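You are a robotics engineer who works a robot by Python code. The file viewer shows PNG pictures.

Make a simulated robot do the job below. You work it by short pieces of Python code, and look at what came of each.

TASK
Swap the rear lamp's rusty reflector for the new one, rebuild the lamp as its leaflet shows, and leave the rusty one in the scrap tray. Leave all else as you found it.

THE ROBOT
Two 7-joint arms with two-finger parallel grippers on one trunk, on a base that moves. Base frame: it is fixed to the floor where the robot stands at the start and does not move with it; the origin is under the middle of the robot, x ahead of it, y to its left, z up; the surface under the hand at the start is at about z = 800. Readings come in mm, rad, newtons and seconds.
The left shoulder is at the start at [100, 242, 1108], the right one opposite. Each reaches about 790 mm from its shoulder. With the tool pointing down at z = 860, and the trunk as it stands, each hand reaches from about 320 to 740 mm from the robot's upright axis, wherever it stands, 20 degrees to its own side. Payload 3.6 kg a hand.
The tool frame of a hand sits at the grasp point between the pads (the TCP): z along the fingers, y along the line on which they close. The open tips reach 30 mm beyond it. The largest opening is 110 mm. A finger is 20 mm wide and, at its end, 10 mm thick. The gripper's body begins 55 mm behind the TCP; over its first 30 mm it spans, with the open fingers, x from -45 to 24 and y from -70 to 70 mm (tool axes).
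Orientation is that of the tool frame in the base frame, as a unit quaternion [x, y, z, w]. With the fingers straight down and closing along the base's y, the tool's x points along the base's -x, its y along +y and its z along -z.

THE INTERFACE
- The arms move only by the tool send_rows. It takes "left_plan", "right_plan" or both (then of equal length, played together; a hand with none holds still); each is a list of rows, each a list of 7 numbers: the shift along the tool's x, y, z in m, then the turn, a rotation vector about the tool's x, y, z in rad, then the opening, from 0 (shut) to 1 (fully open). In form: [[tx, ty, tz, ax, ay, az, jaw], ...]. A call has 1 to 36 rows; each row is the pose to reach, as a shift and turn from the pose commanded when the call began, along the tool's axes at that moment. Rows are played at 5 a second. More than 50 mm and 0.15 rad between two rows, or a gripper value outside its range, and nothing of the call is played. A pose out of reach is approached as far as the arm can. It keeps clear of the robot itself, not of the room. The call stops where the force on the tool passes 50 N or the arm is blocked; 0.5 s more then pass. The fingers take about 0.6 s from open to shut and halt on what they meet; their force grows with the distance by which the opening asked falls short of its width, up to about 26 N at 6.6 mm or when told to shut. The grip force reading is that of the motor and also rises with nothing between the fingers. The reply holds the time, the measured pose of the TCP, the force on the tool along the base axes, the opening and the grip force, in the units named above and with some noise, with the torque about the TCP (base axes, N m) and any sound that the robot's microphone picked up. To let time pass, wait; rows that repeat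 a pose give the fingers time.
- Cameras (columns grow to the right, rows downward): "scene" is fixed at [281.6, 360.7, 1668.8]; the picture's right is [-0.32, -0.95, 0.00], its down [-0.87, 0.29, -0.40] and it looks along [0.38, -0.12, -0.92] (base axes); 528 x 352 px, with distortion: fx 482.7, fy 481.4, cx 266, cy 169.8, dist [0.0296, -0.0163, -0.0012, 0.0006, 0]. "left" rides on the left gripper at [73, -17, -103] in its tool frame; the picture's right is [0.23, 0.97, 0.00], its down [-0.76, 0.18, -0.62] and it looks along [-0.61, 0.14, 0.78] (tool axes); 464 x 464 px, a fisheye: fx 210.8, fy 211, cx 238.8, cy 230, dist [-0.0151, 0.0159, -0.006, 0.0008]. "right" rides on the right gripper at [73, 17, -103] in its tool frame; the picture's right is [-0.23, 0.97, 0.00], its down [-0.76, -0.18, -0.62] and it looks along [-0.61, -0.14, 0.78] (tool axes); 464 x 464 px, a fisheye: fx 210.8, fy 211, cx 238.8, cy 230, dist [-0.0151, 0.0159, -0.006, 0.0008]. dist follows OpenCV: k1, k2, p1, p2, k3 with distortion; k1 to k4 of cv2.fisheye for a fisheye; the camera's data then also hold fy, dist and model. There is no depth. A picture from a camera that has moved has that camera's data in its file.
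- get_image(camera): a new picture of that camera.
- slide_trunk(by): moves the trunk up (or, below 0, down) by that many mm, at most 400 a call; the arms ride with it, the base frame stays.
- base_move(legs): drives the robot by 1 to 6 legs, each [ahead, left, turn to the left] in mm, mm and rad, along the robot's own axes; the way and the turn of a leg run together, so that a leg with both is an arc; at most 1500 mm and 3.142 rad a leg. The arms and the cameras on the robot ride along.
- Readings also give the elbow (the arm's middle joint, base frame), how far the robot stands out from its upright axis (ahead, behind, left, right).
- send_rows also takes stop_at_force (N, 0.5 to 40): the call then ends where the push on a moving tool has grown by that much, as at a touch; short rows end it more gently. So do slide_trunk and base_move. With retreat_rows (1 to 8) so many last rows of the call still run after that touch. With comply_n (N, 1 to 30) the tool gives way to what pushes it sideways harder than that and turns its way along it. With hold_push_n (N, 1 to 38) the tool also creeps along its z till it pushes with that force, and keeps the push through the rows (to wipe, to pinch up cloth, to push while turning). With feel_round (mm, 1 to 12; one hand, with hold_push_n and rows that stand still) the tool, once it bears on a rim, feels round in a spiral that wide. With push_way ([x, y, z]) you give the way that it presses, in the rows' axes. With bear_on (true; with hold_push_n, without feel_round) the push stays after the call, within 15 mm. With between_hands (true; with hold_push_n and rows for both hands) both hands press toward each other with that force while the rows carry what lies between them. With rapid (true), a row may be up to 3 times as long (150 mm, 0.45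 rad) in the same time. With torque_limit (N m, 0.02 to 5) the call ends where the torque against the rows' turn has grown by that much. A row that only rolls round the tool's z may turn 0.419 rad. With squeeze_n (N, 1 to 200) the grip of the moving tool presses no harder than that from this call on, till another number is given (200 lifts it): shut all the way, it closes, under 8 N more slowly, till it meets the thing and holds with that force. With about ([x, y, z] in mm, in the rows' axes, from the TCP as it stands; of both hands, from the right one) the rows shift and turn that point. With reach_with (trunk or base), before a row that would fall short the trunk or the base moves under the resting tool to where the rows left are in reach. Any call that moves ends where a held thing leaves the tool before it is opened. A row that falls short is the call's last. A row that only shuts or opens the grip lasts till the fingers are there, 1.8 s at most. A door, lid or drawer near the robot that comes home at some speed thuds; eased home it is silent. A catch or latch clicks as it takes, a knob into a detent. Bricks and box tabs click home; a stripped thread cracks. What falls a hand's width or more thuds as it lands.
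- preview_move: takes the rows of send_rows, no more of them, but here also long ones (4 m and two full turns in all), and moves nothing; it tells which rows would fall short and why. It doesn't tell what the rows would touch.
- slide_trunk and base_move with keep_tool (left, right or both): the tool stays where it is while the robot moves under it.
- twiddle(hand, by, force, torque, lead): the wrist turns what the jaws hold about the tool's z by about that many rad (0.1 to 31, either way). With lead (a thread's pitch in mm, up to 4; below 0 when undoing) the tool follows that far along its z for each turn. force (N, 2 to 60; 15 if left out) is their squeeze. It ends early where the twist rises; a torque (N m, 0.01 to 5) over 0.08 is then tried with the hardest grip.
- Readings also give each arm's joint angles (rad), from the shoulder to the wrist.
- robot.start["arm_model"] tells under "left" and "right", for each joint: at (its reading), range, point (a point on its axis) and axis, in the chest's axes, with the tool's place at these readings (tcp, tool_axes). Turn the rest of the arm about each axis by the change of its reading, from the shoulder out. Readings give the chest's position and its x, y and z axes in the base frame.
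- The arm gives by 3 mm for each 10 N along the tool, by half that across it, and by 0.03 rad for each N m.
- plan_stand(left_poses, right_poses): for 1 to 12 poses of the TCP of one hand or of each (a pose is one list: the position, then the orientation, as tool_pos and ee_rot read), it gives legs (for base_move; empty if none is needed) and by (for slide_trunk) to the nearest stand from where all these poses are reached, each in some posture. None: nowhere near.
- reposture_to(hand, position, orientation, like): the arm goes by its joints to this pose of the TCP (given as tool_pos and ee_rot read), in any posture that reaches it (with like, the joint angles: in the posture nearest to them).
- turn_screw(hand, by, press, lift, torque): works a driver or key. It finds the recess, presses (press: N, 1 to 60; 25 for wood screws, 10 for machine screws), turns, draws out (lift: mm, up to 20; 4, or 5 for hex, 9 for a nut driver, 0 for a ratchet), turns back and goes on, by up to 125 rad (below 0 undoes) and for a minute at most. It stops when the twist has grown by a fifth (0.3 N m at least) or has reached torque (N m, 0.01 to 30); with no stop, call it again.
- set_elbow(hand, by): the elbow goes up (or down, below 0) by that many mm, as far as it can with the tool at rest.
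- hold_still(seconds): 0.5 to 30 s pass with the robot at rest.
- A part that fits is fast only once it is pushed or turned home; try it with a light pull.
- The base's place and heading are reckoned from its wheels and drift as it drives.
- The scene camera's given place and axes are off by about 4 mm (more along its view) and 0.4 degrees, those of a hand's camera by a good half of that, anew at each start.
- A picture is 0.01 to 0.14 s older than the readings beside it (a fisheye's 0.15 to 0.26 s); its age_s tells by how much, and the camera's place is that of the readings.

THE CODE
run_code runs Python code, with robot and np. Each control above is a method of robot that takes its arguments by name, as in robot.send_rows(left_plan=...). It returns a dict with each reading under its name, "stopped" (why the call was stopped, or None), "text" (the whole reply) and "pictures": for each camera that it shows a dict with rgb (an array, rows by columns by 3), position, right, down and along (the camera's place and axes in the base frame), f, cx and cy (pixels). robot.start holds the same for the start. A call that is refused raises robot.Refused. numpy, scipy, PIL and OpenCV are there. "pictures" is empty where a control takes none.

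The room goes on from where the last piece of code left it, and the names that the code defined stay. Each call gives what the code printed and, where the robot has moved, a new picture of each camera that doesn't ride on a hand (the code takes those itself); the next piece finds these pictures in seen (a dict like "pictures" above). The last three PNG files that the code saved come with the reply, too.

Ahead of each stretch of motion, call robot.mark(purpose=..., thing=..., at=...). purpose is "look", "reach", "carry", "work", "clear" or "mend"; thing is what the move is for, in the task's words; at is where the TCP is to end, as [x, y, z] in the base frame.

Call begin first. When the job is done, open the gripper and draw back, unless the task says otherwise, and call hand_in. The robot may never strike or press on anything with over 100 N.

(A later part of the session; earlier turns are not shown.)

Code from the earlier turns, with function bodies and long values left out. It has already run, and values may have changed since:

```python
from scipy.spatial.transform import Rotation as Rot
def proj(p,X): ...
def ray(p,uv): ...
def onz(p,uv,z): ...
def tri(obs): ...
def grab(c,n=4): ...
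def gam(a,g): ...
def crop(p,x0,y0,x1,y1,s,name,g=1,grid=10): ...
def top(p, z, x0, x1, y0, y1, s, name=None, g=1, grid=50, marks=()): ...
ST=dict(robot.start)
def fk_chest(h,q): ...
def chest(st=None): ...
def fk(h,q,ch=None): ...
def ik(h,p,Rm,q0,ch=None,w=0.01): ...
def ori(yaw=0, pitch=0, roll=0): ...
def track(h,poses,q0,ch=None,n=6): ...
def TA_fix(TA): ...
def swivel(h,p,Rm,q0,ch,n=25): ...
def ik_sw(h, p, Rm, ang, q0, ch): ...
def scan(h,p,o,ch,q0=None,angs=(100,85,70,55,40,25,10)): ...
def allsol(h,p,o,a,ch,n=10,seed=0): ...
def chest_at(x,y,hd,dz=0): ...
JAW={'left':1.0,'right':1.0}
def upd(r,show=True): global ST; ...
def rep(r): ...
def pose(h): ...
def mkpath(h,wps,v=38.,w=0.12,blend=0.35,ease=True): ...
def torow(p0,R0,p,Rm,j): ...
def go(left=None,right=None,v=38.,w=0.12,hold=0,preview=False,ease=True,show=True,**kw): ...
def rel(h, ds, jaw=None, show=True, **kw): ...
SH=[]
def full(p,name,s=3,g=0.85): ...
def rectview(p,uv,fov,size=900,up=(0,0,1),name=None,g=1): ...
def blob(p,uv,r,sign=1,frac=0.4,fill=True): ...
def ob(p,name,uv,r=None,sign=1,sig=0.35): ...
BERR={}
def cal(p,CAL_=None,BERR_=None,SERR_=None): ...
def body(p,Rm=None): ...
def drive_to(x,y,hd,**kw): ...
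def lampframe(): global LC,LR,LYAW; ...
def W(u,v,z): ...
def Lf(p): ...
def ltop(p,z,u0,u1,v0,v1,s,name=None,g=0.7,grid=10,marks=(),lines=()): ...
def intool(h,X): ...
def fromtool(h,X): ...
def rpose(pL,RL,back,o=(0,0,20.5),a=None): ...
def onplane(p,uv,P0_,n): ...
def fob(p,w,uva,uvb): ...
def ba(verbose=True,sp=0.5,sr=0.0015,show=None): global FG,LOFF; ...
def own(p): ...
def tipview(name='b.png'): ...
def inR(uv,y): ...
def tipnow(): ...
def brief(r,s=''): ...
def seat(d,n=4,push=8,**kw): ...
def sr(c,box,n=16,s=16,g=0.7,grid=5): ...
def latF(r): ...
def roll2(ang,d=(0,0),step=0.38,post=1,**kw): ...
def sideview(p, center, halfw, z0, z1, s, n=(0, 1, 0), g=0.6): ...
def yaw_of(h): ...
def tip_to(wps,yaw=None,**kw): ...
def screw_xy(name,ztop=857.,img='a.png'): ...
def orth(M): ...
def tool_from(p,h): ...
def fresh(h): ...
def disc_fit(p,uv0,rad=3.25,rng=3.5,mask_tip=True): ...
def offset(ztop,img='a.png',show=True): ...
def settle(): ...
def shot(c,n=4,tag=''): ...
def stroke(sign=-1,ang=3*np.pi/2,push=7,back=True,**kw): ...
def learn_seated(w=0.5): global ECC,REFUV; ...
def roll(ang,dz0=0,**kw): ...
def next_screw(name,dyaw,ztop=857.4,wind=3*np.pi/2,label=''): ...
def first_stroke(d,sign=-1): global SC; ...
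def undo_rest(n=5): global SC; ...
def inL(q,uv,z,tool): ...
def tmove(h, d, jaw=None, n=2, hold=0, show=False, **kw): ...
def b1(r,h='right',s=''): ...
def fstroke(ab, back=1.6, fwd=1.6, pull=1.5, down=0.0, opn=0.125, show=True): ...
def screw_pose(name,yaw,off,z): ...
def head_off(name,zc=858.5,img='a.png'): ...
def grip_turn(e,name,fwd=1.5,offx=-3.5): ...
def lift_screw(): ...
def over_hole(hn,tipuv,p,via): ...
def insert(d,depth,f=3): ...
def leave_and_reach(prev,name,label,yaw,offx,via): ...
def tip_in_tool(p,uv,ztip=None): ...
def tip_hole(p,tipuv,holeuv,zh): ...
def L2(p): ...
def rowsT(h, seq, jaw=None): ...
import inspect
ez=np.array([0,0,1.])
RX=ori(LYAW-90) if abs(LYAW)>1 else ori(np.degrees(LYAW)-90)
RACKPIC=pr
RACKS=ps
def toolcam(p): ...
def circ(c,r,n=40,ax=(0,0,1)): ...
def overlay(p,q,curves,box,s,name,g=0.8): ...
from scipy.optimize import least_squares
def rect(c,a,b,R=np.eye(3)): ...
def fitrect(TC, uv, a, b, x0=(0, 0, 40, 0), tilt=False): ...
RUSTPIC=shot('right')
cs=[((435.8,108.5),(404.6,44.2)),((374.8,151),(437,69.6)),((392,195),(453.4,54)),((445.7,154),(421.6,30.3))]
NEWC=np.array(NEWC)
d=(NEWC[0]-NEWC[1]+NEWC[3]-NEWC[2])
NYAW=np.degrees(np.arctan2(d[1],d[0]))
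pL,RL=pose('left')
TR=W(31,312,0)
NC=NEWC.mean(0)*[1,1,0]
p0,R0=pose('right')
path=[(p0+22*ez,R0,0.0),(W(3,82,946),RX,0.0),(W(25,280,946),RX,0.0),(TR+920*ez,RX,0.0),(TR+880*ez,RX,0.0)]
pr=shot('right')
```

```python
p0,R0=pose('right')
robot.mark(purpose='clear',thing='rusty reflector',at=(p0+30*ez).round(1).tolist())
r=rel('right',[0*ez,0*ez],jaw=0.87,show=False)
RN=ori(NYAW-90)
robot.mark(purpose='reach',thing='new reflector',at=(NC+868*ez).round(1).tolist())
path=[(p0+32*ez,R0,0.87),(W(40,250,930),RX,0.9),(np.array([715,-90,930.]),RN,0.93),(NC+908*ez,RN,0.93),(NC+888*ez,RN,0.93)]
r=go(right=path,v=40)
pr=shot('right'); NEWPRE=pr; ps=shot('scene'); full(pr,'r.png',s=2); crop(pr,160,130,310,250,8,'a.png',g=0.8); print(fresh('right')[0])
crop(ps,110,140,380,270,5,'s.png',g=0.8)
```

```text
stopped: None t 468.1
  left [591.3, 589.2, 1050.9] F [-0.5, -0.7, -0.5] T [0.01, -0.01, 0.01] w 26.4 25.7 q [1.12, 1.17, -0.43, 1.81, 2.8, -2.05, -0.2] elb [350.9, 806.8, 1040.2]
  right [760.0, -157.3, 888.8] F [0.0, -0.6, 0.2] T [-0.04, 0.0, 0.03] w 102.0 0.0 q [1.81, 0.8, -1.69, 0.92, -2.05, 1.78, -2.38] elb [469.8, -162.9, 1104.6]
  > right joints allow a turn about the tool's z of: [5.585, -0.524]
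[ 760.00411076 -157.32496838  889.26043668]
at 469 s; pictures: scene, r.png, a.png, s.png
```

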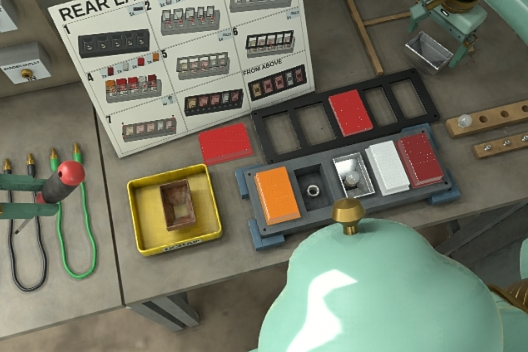

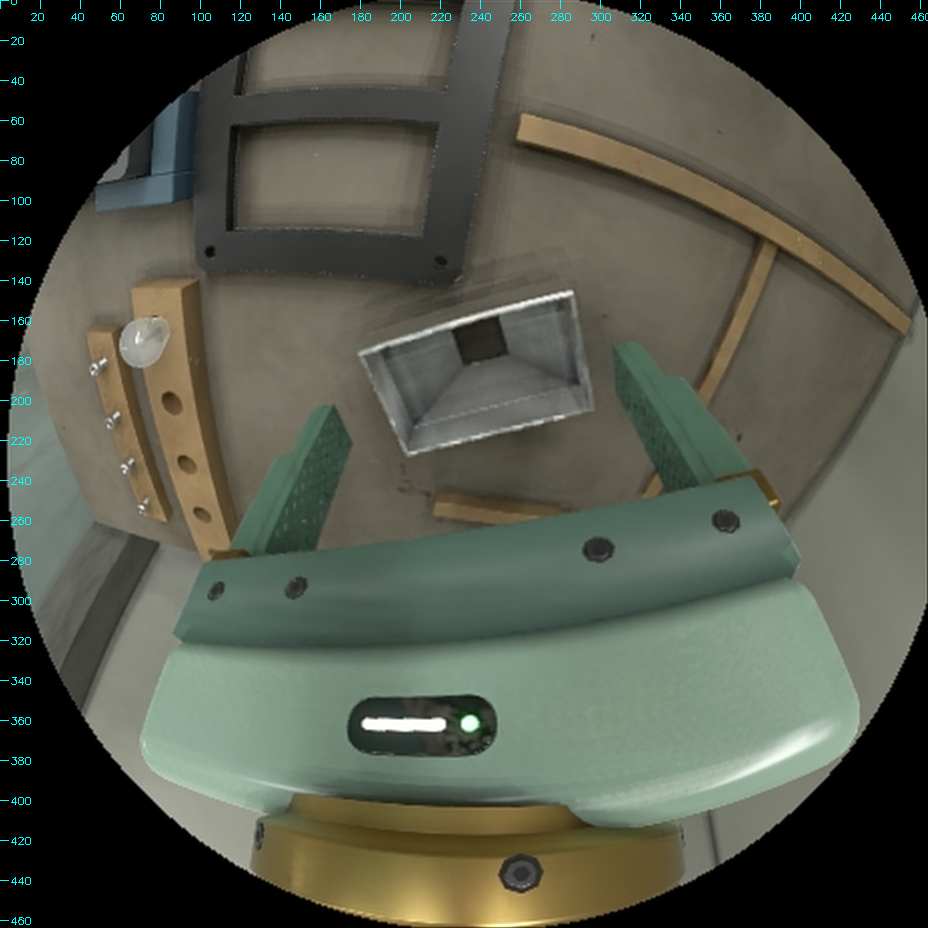

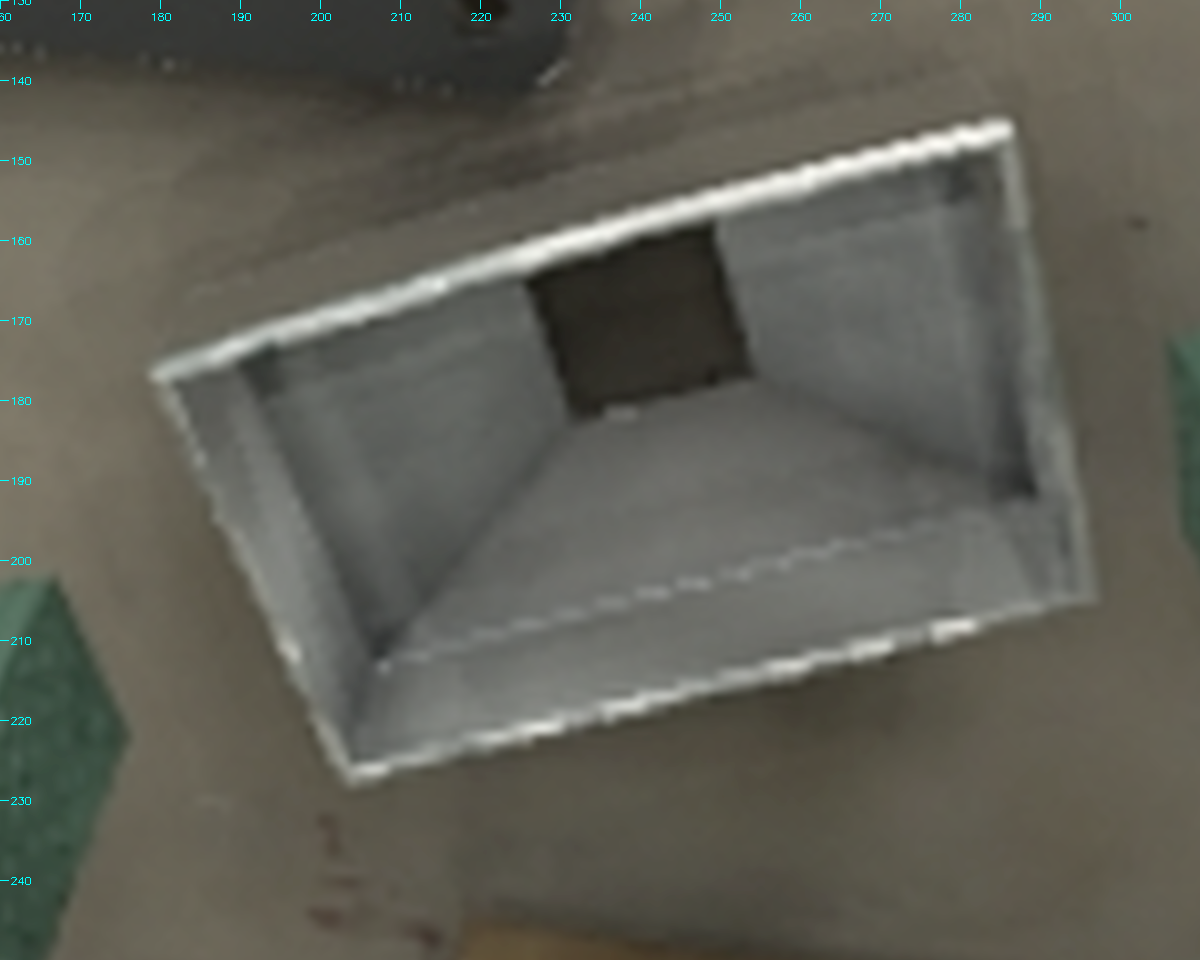

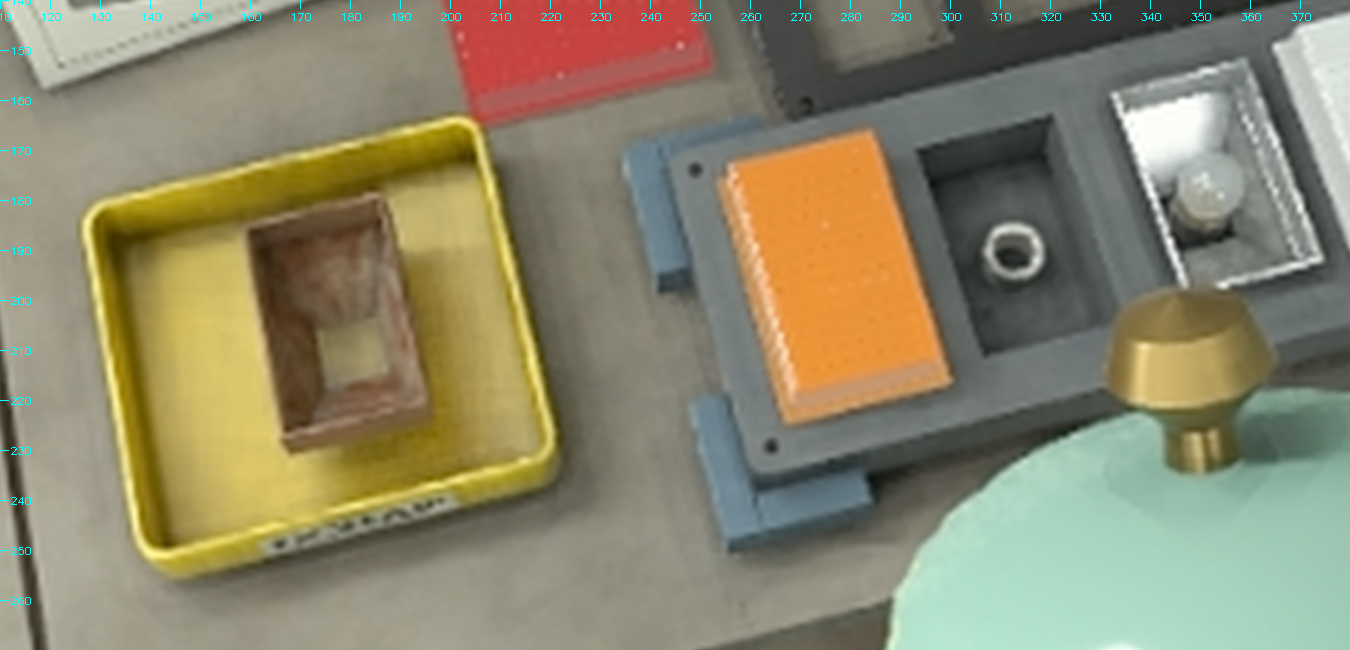

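```python
TC=toolcam(pr); uv=np.array([(178.6,176.4),(286.9,144.7),(297.3,205),(203.5,228.2)])
x,f=fitrect(TC,uv,26.5,41.5); print(x.round(3),f,'z',pr['tool'][0][2]-x[2]); XN=x
x2,f=fitrect(TC,uv,26.5,41.5,tilt=True); print(x2.round(3),f)
uvr=np.array([(166.3,184.2),(292.2,154.9),(298.2,221.8),(193.3,241)])
XR,f=fitrect(toolcam(RUSTPIC),uvr,26.5,41.5); print('rusty in grip',XR.round(3),f)
print(np.degrees(Rot.from_matrix(pr['tool'][1]@RN.T).as_rotvec()))
```

```text
[-1.009  3.122 42.09  -0.06 ] [-0.2 -0.6 -0.6  0.1  0.4  0.5  0.5  0. ] z 847.1699488232636
[-1.0670e+00  3.3730e+00  4.2164e+01 -5.1000e-02  2.7000e-02  1.8000e-02] [-0.2 -0.3 -0.   0.3  0.  -0.1  0.3  0.2]
rusty in grip [ 1.1060e+00  3.1600e-01  2.0599e+01 -1.0000e-03] [ 0.2 -0.8 -0.7 -0.1  0.4  0.5  0.2  0.5]
[ 0.28262163 -0.39331407 -0.16256501]
at 469 s; pictures: none, as the robot has not moved
```

```python
rows=[[x/1000,y/1000,z/1000,0,0,a,j] for x,y,z,a,j in [(-0.9,2.2,7,-0.04,0.9),(-1.3,3.2,15,-0.056,0.86),(-1.3,3.2,21.3,-0.056,0.85)]]
r=upd(robot.send_rows(right_plan=rows),False); JAW['right']=0.85
r=rel('right',[0*ez],jaw=0.0,squeeze_n=200)
robot.mark(purpose='carry',thing='new reflector',at=W(0,63.5,873).round(1).tolist())
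p0,R0=pose('right')
path=[(p0+40*ez,R0,0.0),(np.array([720,-100,948.]),ori(NYAW-97),0.0),(W(25,45,950),RX,0.0),(W(-0.3,64,938),RX,0.0),(W(-0.3,64,916),RX,0.0)]
r=go(right=path,v=34)
pr=shot('right'); NEWOVER=pr; ps=shot('scene'); full(pr,'r.png',s=2); crop(pr,150,110,320,260,7,'a.png',g=0.8); print(Lf(fresh('right')[0]),yaw_of('right'))
```

```text
stopped: None t 470.7
  left [591.5, 589.2, 1050.7] F [-0.2, -0.7, -0.9] T [0.02, -0.01, -0.03] w 26.4 25.7 q [1.12, 1.17, -0.43, 1.81, 2.8, -2.05, -0.2] elb [350.9, 806.8, 1040.2]
  right [763.0, -157.5, 866.1] F [0.6, 0.2, -0.6] T [-0.01, 0.02, 0.0] w 82.8 25.8 q [1.76, 0.77, -1.69, 0.87, -2.03, 1.73, -2.44] elb [476.1, -159.4, 1094.8]
  > right joints allow a turn about the tool's z of: [5.585, -0.524]
stopped: stopped in row 7 (right hand): the held thing left the tool; the commanded pose is now the measured one t 472.5
  left [592.1, 588.6, 1049.7] F [0.6, 0.6, -0.2] T [0.04, 0.03, -0.04] w 26.4 25.4 q [1.13, 1.17, -0.43, 1.81, 2.81, -2.05, -0.2] elb [354.3, 803.8, 1039.9]
  right [707.8, -73.3, 947.5] F [-0.4, -0.4, -0.6] T [-0.01, 0.01, 0.04] w 0.1 19.7 q [1.93, 0.92, -1.65, 1.46, -2.14, 1.95, -1.9] elb [440.3, -192.2, 1128.7]
  > right joints allow a turn about the tool's z of: [5.236, -1.047]
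  > stopped in row 7 (right hand): the held thing left the tool; the commanded pose is now the measured one
[ 167.69557937 -172.27112459  947.49130831] -77.45016539928584
at 473 s; pictures: scene, r.png, a.png
```

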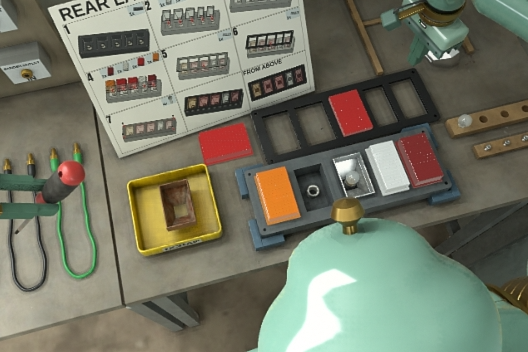

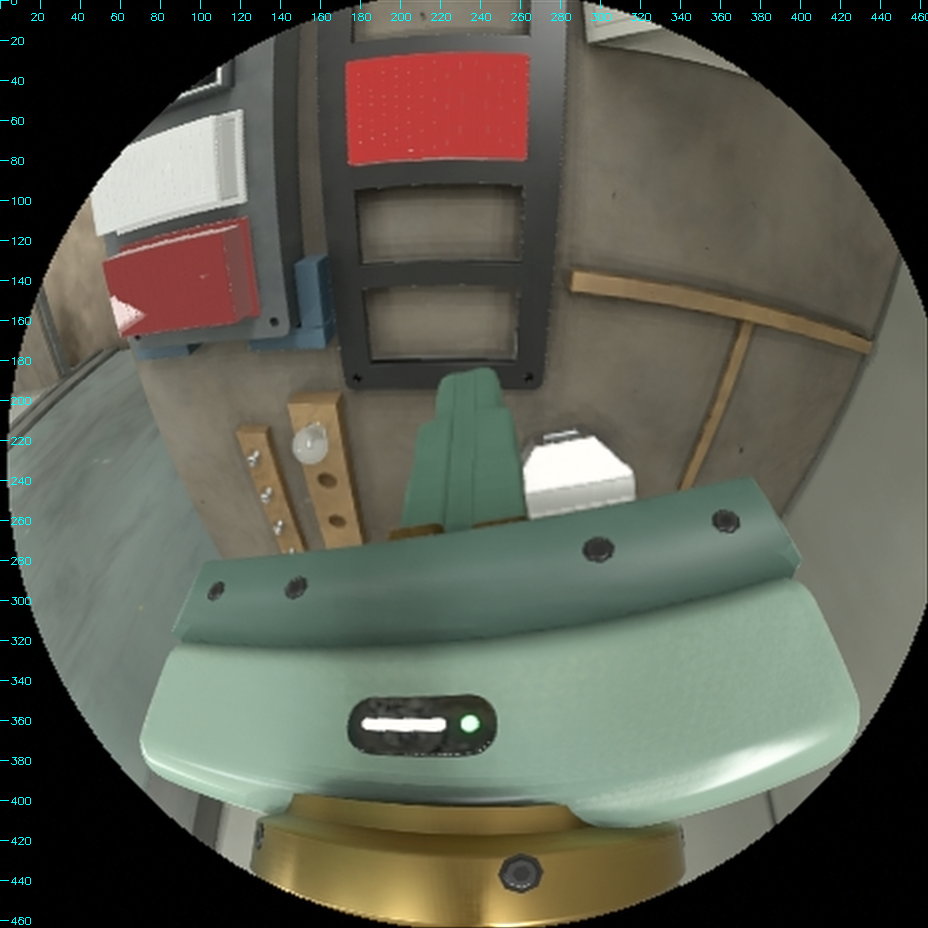

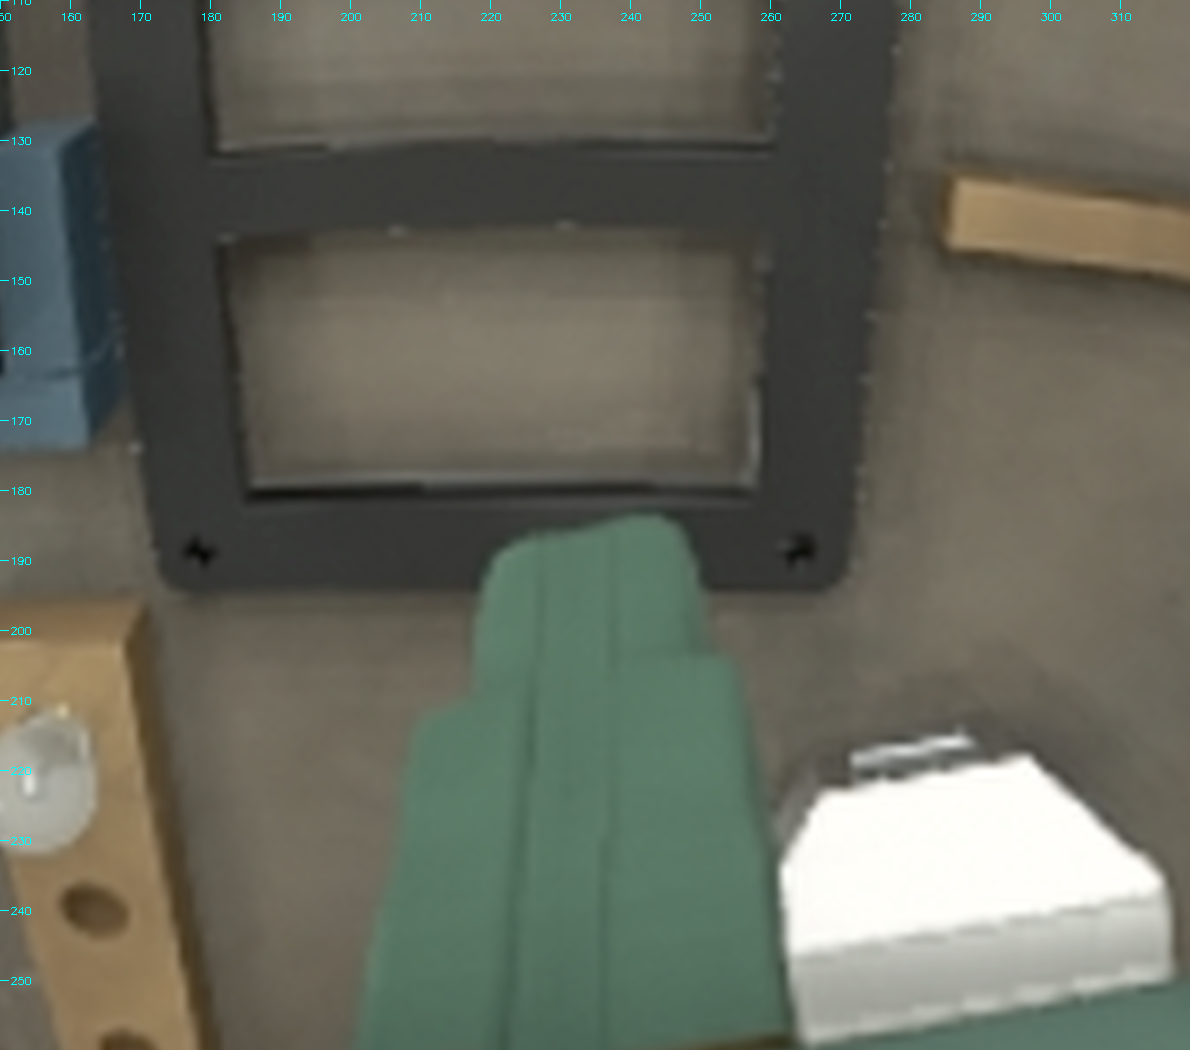

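```python
FALLR=pr; FALLS=ps
print(r['text'][-500:])
crop(ps,400,25,480,90,14,'a.png',g=0.8)
crop(pr,250,200,330,270,14,'b.png',g=1.3)
pl=shot('left'); full(pl,'c.png',s=2)
```

```text
53, 1.457, -2.142, 1.951, -1.895]
right_elbow: [440.3, -192.2, 1128.7]
right joints allow a turn about the tool's z of: [5.236, -1.047]
trunk travel left (down, up): [-220.0, 543.0]
robot x, y, heading: [128.5, 279.4, -0.002]
stands out: [636.0, 295.0, 597.0, 540.0]
chest position: [214.6, 280.7, 1107.4]
chest axes: [[0.9734, -0.0026, -0.2289], [0.0028, 1.0, 0.0007], [0.2289, -0.0014, 0.9734]]
stopped in row 7 (right hand): the held thing left the tool; the commanded pose is now the measured one
at 473 s; pictures: a.png, b.png, c.png
```

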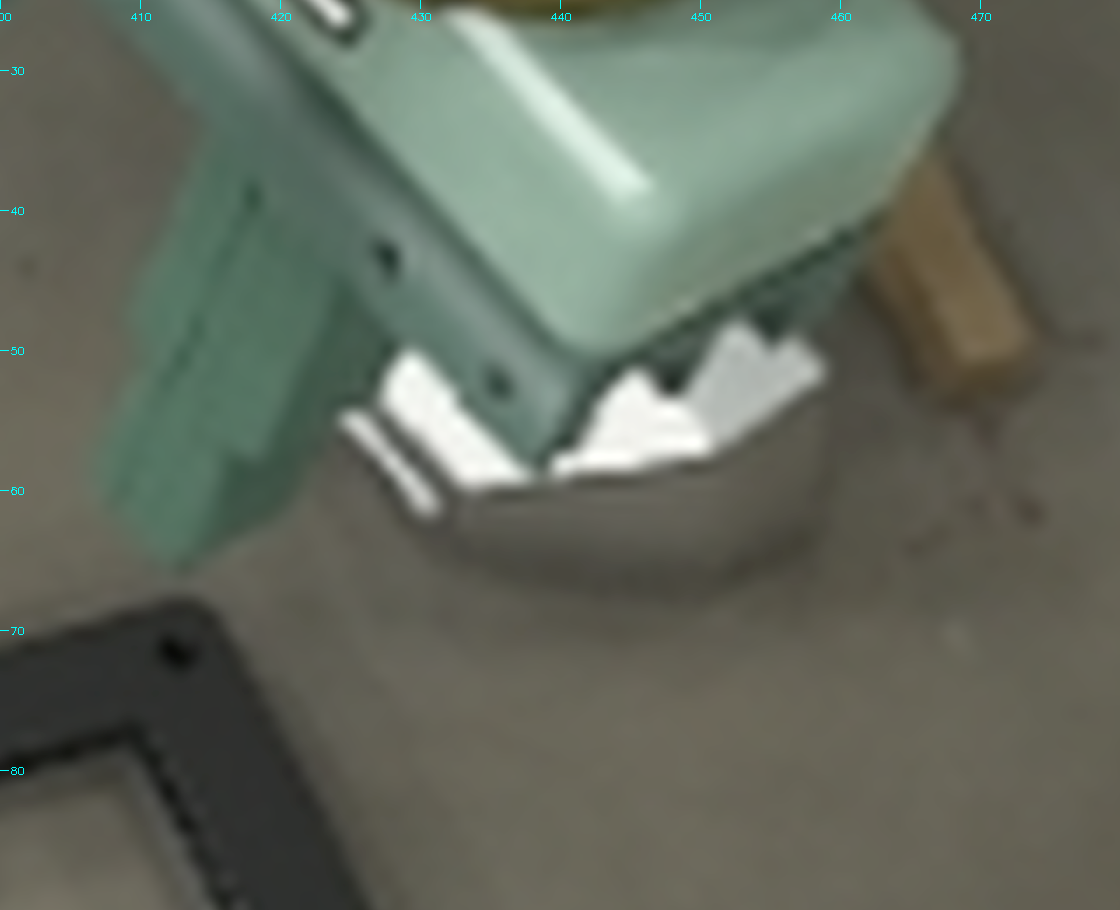

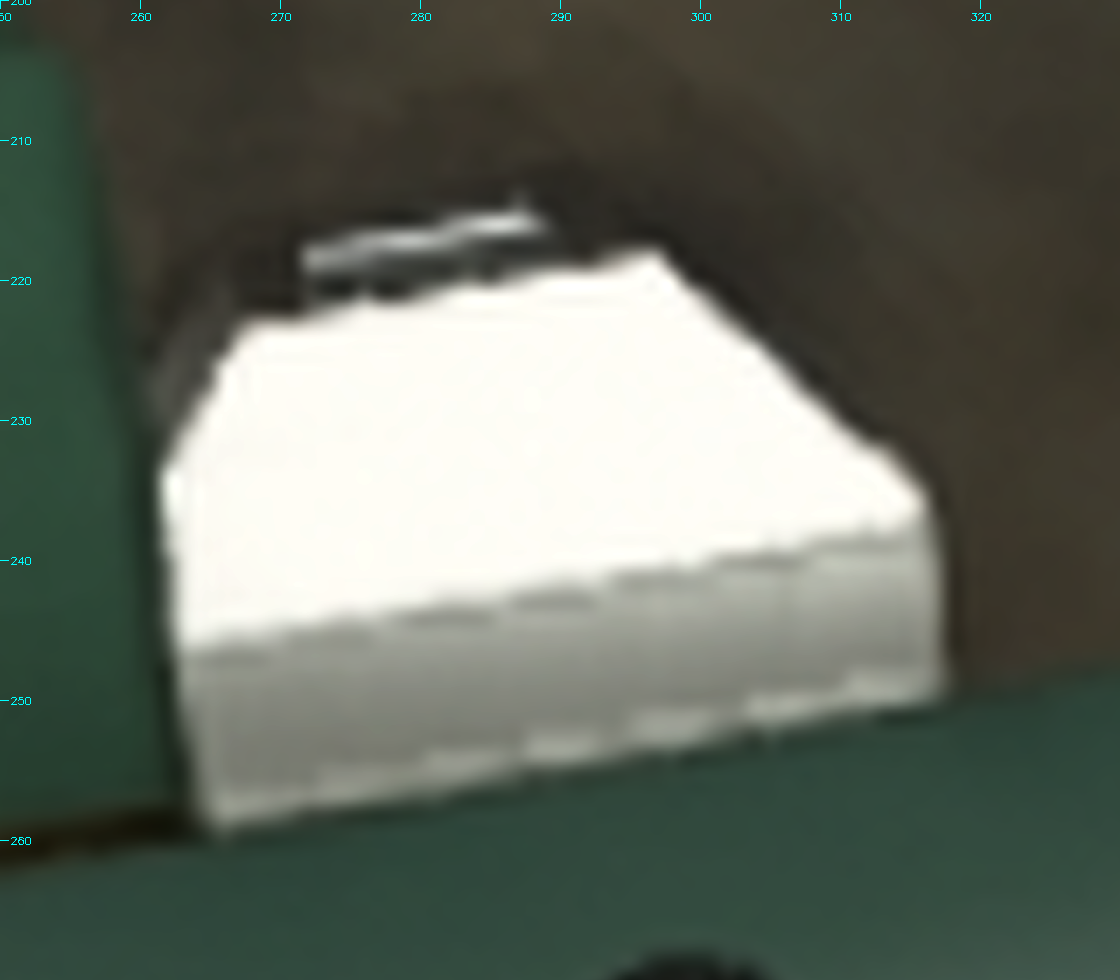

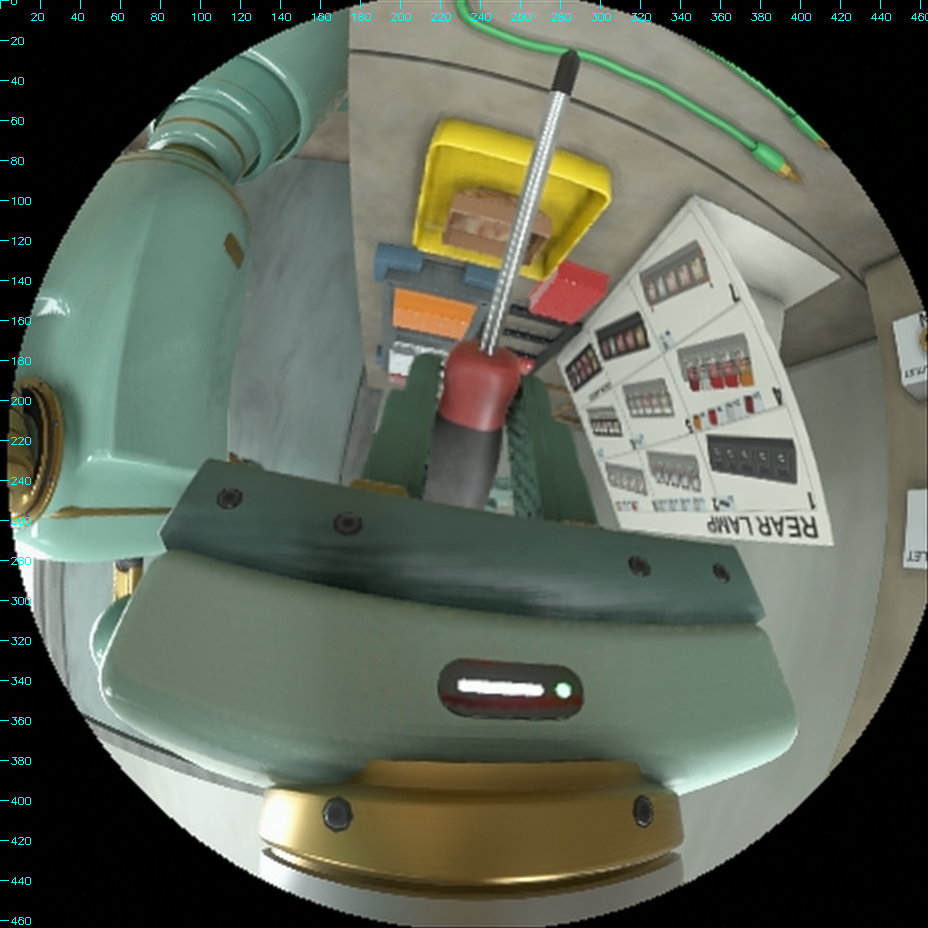

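```python
qa=own(FALLR); qs=cal(FALLS)
for a,b in [((267.5,223),(433,60)),((272,218),(431,62)),((289,215.5),(424.5,55))]: print(tri([(qa,a),(qs,b)]))
def rmodel(sk=17,fa=12,fb=20,fz=41):
    return dict(rim=rect((0,0,0),26.5,41.5),sk=rect((0,0,-sk),26.5,41.5),fb=rect((0,0,-fz),fa,fb),ft=rect((0,0,-46.5),12,12))
def Rlie(yaw,t): # long axis (y) at yaw, axis tilted by t to the right
    return Rot.from_euler('z',yaw-90,degrees=True).as_matrix()@Rot.from_euler('y',t,degrees=True).as_matrix()
def res(x):
    M=rmodel(*x[5:9]); R=Rlie(x[3],x[4]); P={k:v@R.T+x[:3] for k,v in M.items()}
    # corners order (+x,-y),(+x,+y),(-x,+y),(-x,-y); -x side is up, +y is far
    e=[proj(qa,P['rim'][2])-(317.5,249.5),proj(qa,P['sk'][2])-(316,236.5),proj(qa,P['fb'][2])-(297,218),proj(qa,P['fb'][3])-(267.5,223),
       proj(qs,P['rim'][3])-(459,51.5),proj(qs,P['sk'][3])-(451,57),proj(qs,P['fb'][3])-(433,60)]
    def dl(q,A,B,pt):
        a,b=proj(q,A),proj(q,B); n=np.array([-(b-a)[1],(b-a)[0]]); n/=np.linalg.norm(n); return (np.array(pt)-a)@n
    e.append([dl(qa,P['rim'][2],P['rim'][3],(265,259.5)),dl(qa,P['sk'][2],P['sk'][3],(263,246.3))])
    e.append([(P['sk'][0][2]-801)*0.5,(x[6]-12)*0.2,(x[8]-41)*0.2])
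    return np.concatenate(e)
s=least_squares(res,[765,-195,835,20,64,17,12,20,41]); XF=s.x; print(XF.round(1),s.fun.round(1))
def wire(x):
    M=rmodel(*x[5:9]); R=Rlie(x[3],x[4]); P={k:v@R.T+x[:3] for k,v in M.items()}
    c=[np.vstack([v,v[:1]]) for v in P.values()]+[np.array([P['rim'][i],P['sk'][i],P['fb'][i]]) for i in range(4)]
    return c,P
c,P=wire(XF); print({k:v.round(0).tolist() for k,v in P.items()})
overlay(FALLR,qa,c,(245,200,330,270),13,'a.png'); overlay(FALLS,qs,c,(400,25,480,90),13,'b.png')
```

```text
(array([ 745.8, -165.8,  824.8]), [[0.1, 0.2], [-0.1, 0.1]])
(array([ 755.7, -174.6,  800.9]), [[0.0, 0.1], [-0.1, 0.1]])
(array([ 784.1, -177.8,  788.9]), [[-0.1, -0.4], [0.2, -0.2]])
[ 774.8 -206.7  832.1   12.2   66.    18.7   12.7   20.3   45.1] [-0.1  0.1  0.2  0.2 -0.4  0.  -0.3  0.4 -0.5 -0.5 -0.5 -0.2  0.   0.2
 -0.3  0.1 -0.3  0.1  0.8]
{'rim': [[736.0, -226.0, 808.0], [818.0, -208.0, 808.0], [813.0, -187.0, 856.0], [732.0, -205.0, 856.0]], 'sk': [[733.0, -209.0, 800.0], [814.0, -192.0, 800.0], [809.0, -171.0, 849.0], [728.0, -188.0, 849.0]], 'fb': [[747.0, -176.0, 802.0], [787.0, -167.0, 802.0], [785.0, -157.0, 825.0], [745.0, -166.0, 825.0]], 'ft': [[755.0, -172.0, 802.0], [779.0, -167.0, 802.0], [777.0, -158.0, 824.0], [753.0, -163.0, 824.0]]}
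at 473 s; pictures: a.png, b.png
```

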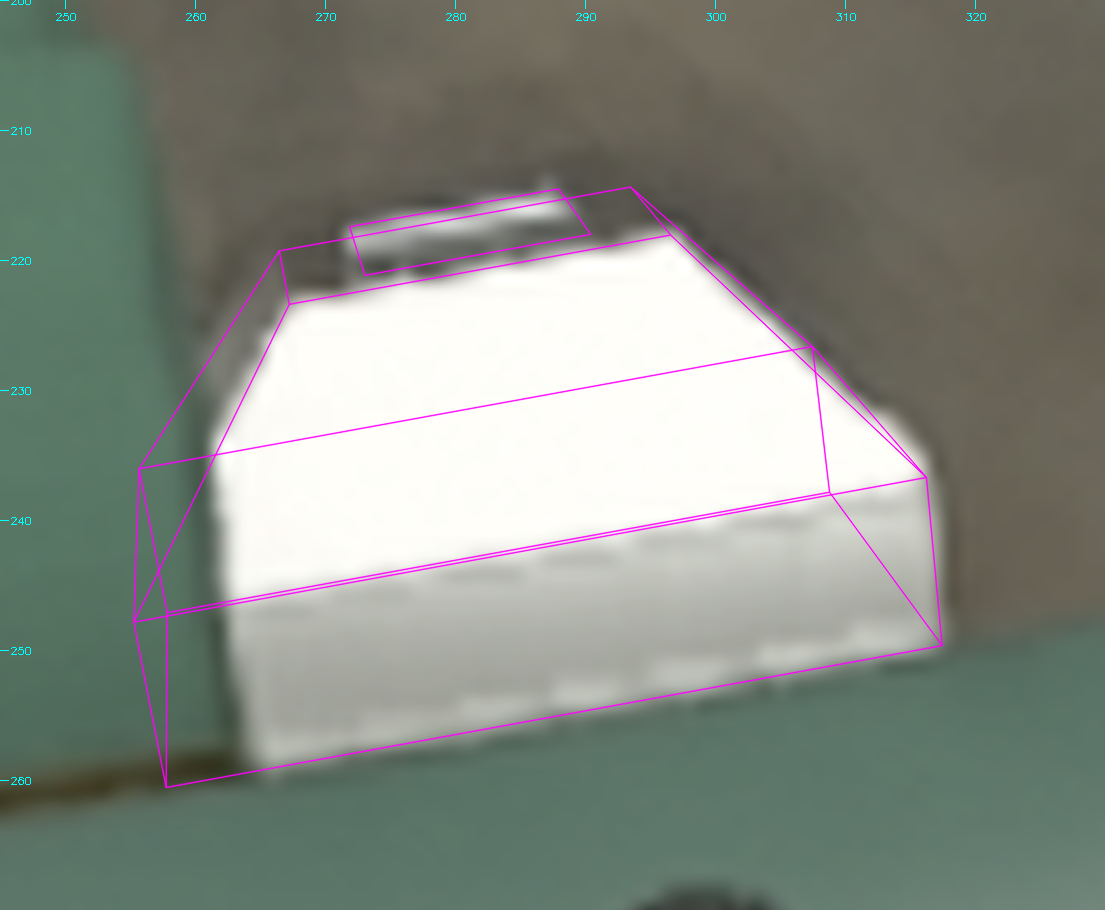

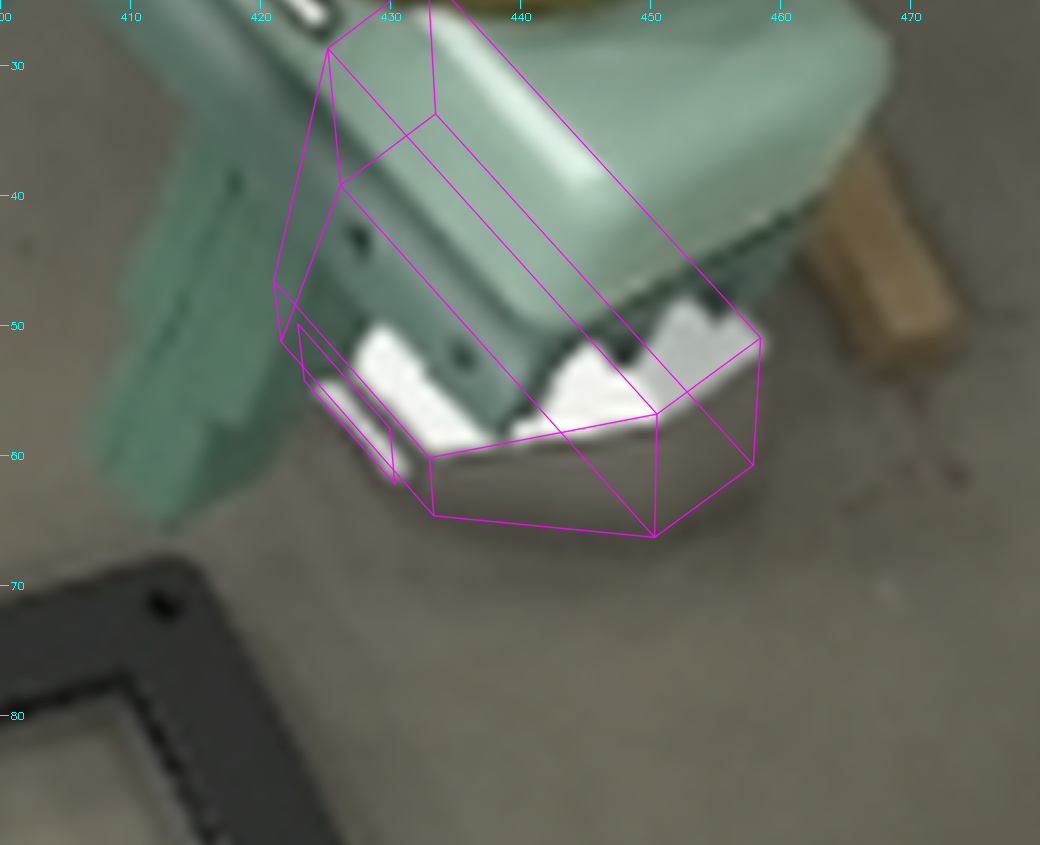

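```python
def tilted(yaw,beta): # closing axis at yaw; beta>0: wrist leans to the right of it
    R=ori(yaw-90); return Rot.from_rotvec(R[:,1]*np.radians(beta)).as_matrix()@R
Rf=Rlie(XF[3],XF[4]); print(Rf.round(2))
for beta in (30,25):
    RG=tilted(XF[3],beta); print(RG.round(2))
    tip=XF[:3]+Rf@np.array([5,0,-8.5]); PG=tip-30*RG[:,2]; print(tip,PG)
    go(right=[(PG-60*RG[:,2]+10*ez,RG,0.93),(PG,RG,0.93)],preview=True)
```

```text
[[ 0.09  0.98  0.19]
 [-0.4   0.21 -0.89]
 [-0.91  0.    0.41]]
[[-0.18  0.98 -0.11]
 [ 0.85  0.21  0.49]
 [ 0.5  -0.   -0.87]]
[ 773.57315375 -201.05026321  824.10050696] [ 776.73052157 -215.71419953  850.08126907]
9 rows; right hand would fall short: row 5, 6, 7, 8, 9 (row 5: the arm is stretched; short by 30.0 mm and 0.087 rad; the last pose is in reach with the trunk moved by -200.0 mm; with reach_with the robot looks for a place from which the rows are in reach)
[[-0.19  0.98 -0.09]
 [ 0.89  0.21  0.41]
 [ 0.42 -0.   -0.91]]
[ 773.57315375 -201.05026321  824.10050696] [ 776.24187635 -213.44475777  851.28974057]
9 rows; right hand would fall short: row 5, 6, 7, 8, 9 (row 5: the arm is stretched; short by 22.0 mm and 0.052 rad; the last pose is in reach with the trunk moved by -150.0 mm; with reach_with the robot looks for a place from which the rows are in reach)
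at 473 s; pictures: scene
```

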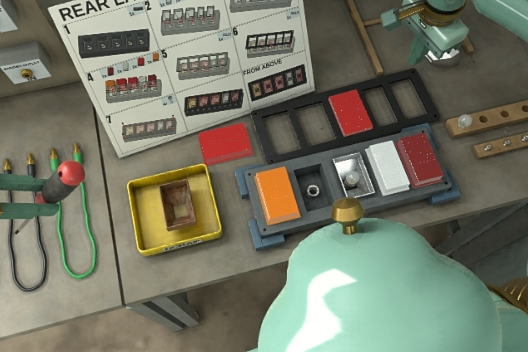

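```python
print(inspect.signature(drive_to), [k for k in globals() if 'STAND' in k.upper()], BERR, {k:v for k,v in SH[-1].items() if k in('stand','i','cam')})
beta=30; RG=tilted(XF[3],beta); tip=XF[:3]+Rf@np.array([5,0,-8.5]); PG=tip-30*RG[:,2]
robot.mark(purpose='mend',thing='new reflector',at=PG.round(1).tolist())
r=upd(robot.base_move(legs=[[27,-48,0]])); print(ST['robot x, y, heading'])
path=[(PG-70*RG[:,2]+14*ez,RG,0.93),(PG-32*RG[:,2],RG,0.93)]
go(right=path+[(PG,RG,0.93)],preview=True)
```

```text
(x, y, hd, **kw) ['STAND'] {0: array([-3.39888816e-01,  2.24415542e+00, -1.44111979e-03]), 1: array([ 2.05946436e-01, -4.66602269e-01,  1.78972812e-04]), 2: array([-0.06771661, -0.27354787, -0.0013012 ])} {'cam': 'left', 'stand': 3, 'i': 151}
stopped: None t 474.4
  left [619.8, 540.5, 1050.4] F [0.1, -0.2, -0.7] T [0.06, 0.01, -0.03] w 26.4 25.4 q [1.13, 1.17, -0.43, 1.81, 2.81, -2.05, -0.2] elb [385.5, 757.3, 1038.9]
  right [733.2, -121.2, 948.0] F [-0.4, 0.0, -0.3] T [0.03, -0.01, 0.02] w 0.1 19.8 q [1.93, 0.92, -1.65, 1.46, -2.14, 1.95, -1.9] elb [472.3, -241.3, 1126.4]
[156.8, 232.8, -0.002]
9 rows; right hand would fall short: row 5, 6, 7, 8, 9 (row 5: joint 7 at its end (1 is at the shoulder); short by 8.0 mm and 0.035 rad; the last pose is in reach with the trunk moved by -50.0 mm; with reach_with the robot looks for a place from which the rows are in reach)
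at 474 s; pictures: scene
```

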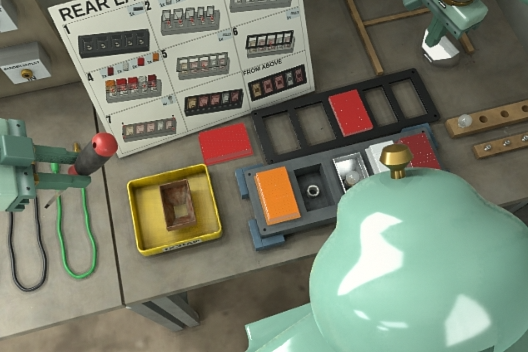

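```python
STAND=4
for beta in (26,22):
    RG=tilted(XF[3],beta); PG=tip-30*RG[:,2]; print(beta)
    go(right=[(PG-70*RG[:,2]+14*ez,RG,0.93),(PG,RG,0.93)],preview=True)
p0,R0=pose('right')
def flip(R): return R@Rot.from_euler('z',180,degrees=True).as_matrix()
for beta in (30,36,42):
    RG=flip(tilted(XF[3],beta)); PG=tip-30*RG[:,2]; print('flip',beta)
    go(right=[(p0*0.6+0.4*(PG-90*RG[:,2]),ori(-165),0.5),(PG-70*RG[:,2]+14*ez,RG,0.93),(PG,RG,0.93)],preview=True)
```

```text
26
8 rows; right hand would fall short: row 5, 6, 7, 8 (row 5: the arm is stretched; short by 13.0 mm and 0.035 rad; the last pose is in reach with the trunk moved by -150.0 mm; with reach_with the robot looks for a place from which the rows are in reach)
22
8 rows; right hand would fall short: row 5, 6 (row 5: the arm is stretched; short by 4.0 mm and 0.017 rad; another posture of the arm reaches the last pose; with reach_with the robot looks for a place from which the rows are in reach)
flip 30
31 rows; right hand would fall short: row 23, 24, 25, 26, 27, 28, 29, 30, 31 (row 23: the arm is stretched; short by 7.0 mm and 0.122 rad; the last pose is in reach with the trunk moved by -150.0 mm; with reach_with the robot looks for a place from which the rows are in reach)
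flip 36
31 rows; right hand would fall short: row 21, 22, 23, 24, 25, 26, 27, 28, 29, 30, 31 (row 21: the arm is stretched; short by 4.0 mm and 0.052 rad; the last pose is in reach with the trunk moved by -100.0 mm; with reach_with the robot looks for a place from which the rows are in reach)
flip 42
31 rows; right hand would fall short: row 20, 21, 22, 23, 24, 25, 26, 27, 28, 29, 30, 31 (row 20: the arm is stretched; short by 5.0 mm and 0.087 rad; the last pose is in reach with the trunk moved by -100.0 mm; with reach_with the robot looks for a place from which the rows are in reach)
at 474 s; pictures: scene
```

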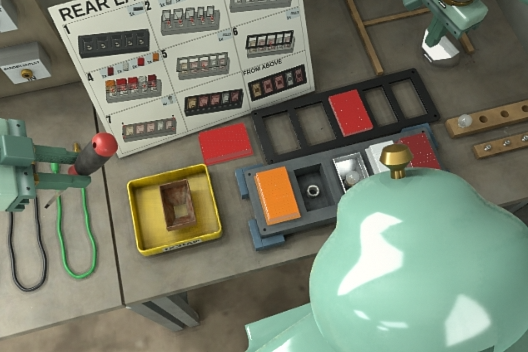

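```python
def P7(p,R): return [*np.round(p,1).tolist(),*Rot.from_matrix(R).as_quat().tolist()]
RG=tilted(XF[3],30); PG=tip-30*RG[:,2]
RI=tilted(LYAW,-35); PI=W(0,64,844)-30*RI[:,2]
print(robot.plan_stand(right_poses=[P7(PG,RG),P7(PG-50*RG[:,2],RG),P7(PI,RI),P7(PI+60*ez,RI)])['text'])
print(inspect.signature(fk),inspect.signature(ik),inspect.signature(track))
# emulate a base shift by previewing shifted targets
for d in [(0,-60),(0,-80),(0,-100)]:
    s_=-np.array([d[0],d[1],0.]); print(d)
    go(right=[(PG-70*RG[:,2]+14*ez+s_,RG,0.93),(PG+s_,RG,0.93),(PG+s_+70*ez,RG,0.93),(PI+s_+80*ez,RI,0.9),(PI+s_,RI,0.9)],preview=True)
```

```text
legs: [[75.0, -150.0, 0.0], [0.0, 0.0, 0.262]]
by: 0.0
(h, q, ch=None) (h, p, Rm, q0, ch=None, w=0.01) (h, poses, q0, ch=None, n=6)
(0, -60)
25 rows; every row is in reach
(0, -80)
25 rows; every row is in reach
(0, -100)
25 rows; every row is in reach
at 474 s; pictures: scene
```

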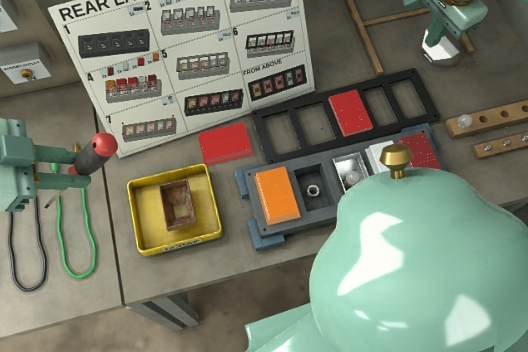

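```python
s_=np.array([0,72,0.])
r=go(right=[(PG-70*RG[:,2]+14*ez+s_,RG,0.93)],v=30)
print(ST['right_elbow'])
if ST['right_elbow'][1]-72>-305:
    r=upd(robot.base_move(legs=[[0,-72,0]])); print(ST['robot x, y, heading']); STAND=5
    r=go(right=[(PG-36*RG[:,2],RG,0.93)],v=20)
    pr=shot('right'); ps=shot('scene'); full(pr,'r.png',s=2)
    c,P=wire(XF); overlay(pr,own(pr),c,(160,120,320,250),7,'a.png'); overlay(ps,cal(ps),c,(400,15,480,80),13,'b.png')
```

```text
stopped: None t 476.4
  left [619.4, 540.9, 1050.6] F [-0.9, 0.5, -0.9] T [-0.01, 0.01, -0.01] w 26.4 25.2 q [1.13, 1.17, -0.43, 1.81, 2.81, -2.05, -0.2] elb [385.5, 757.3, 1038.9]
  right [783.3, -177.2, 926.7] F [-0.3, -0.4, -0.5] T [0.01, -0.02, 0.02] w 102.1 0.1 q [1.79, 0.53, -1.64, 0.18, -1.87, 2.28, -2.92] elb [540.9, -142.6, 1095.9]
  > right joints allow a turn about the tool's z of: [0.0, 0.0]
[540.9, -142.6, 1095.9]
stopped: None t 478.1
  left [618.2, 469.0, 1050.5] F [0.4, -0.2, -1.3] T [-0.02, 0.04, 0.01] w 26.4 25.4 q [1.13, 1.17, -0.43, 1.81, 2.81, -2.05, -0.2] elb [382.5, 683.9, 1039.2]
  right [781.5, -249.1, 926.3] F [-0.3, -0.6, -1.4] T [0.05, -0.02, -0.03] w 102.1 0.0 q [1.79, 0.53, -1.64, 0.18, -1.87, 2.28, -2.92] elb [540.6, -213.9, 1097.7]
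[158.7, 162.7, -0.007]
stopped: None t 479.4
  left [618.3, 469.4, 1050.4] F [0.6, -0.2, -1.4] T [-0.02, 0.01, -0.03] w 26.4 24.7 q [1.13, 1.17, -0.43, 1.81, 2.81, -2.05, -0.2] elb [382.5, 683.9, 1039.2]
  right [780.7, -233.6, 881.5] F [-0.8, 0.4, 0.0] T [0.02, -0.01, -0.04] w 102.1 0.0 q [1.69, 0.63, -1.54, 0.43, -1.8, 2.08, -2.69] elb [524.5, -241.9, 1073.8]
  > right joints allow a turn about the tool's z of: [5.76, -0.349]
at 480 s; pictures: scene, r.png, a.png, b.png
```

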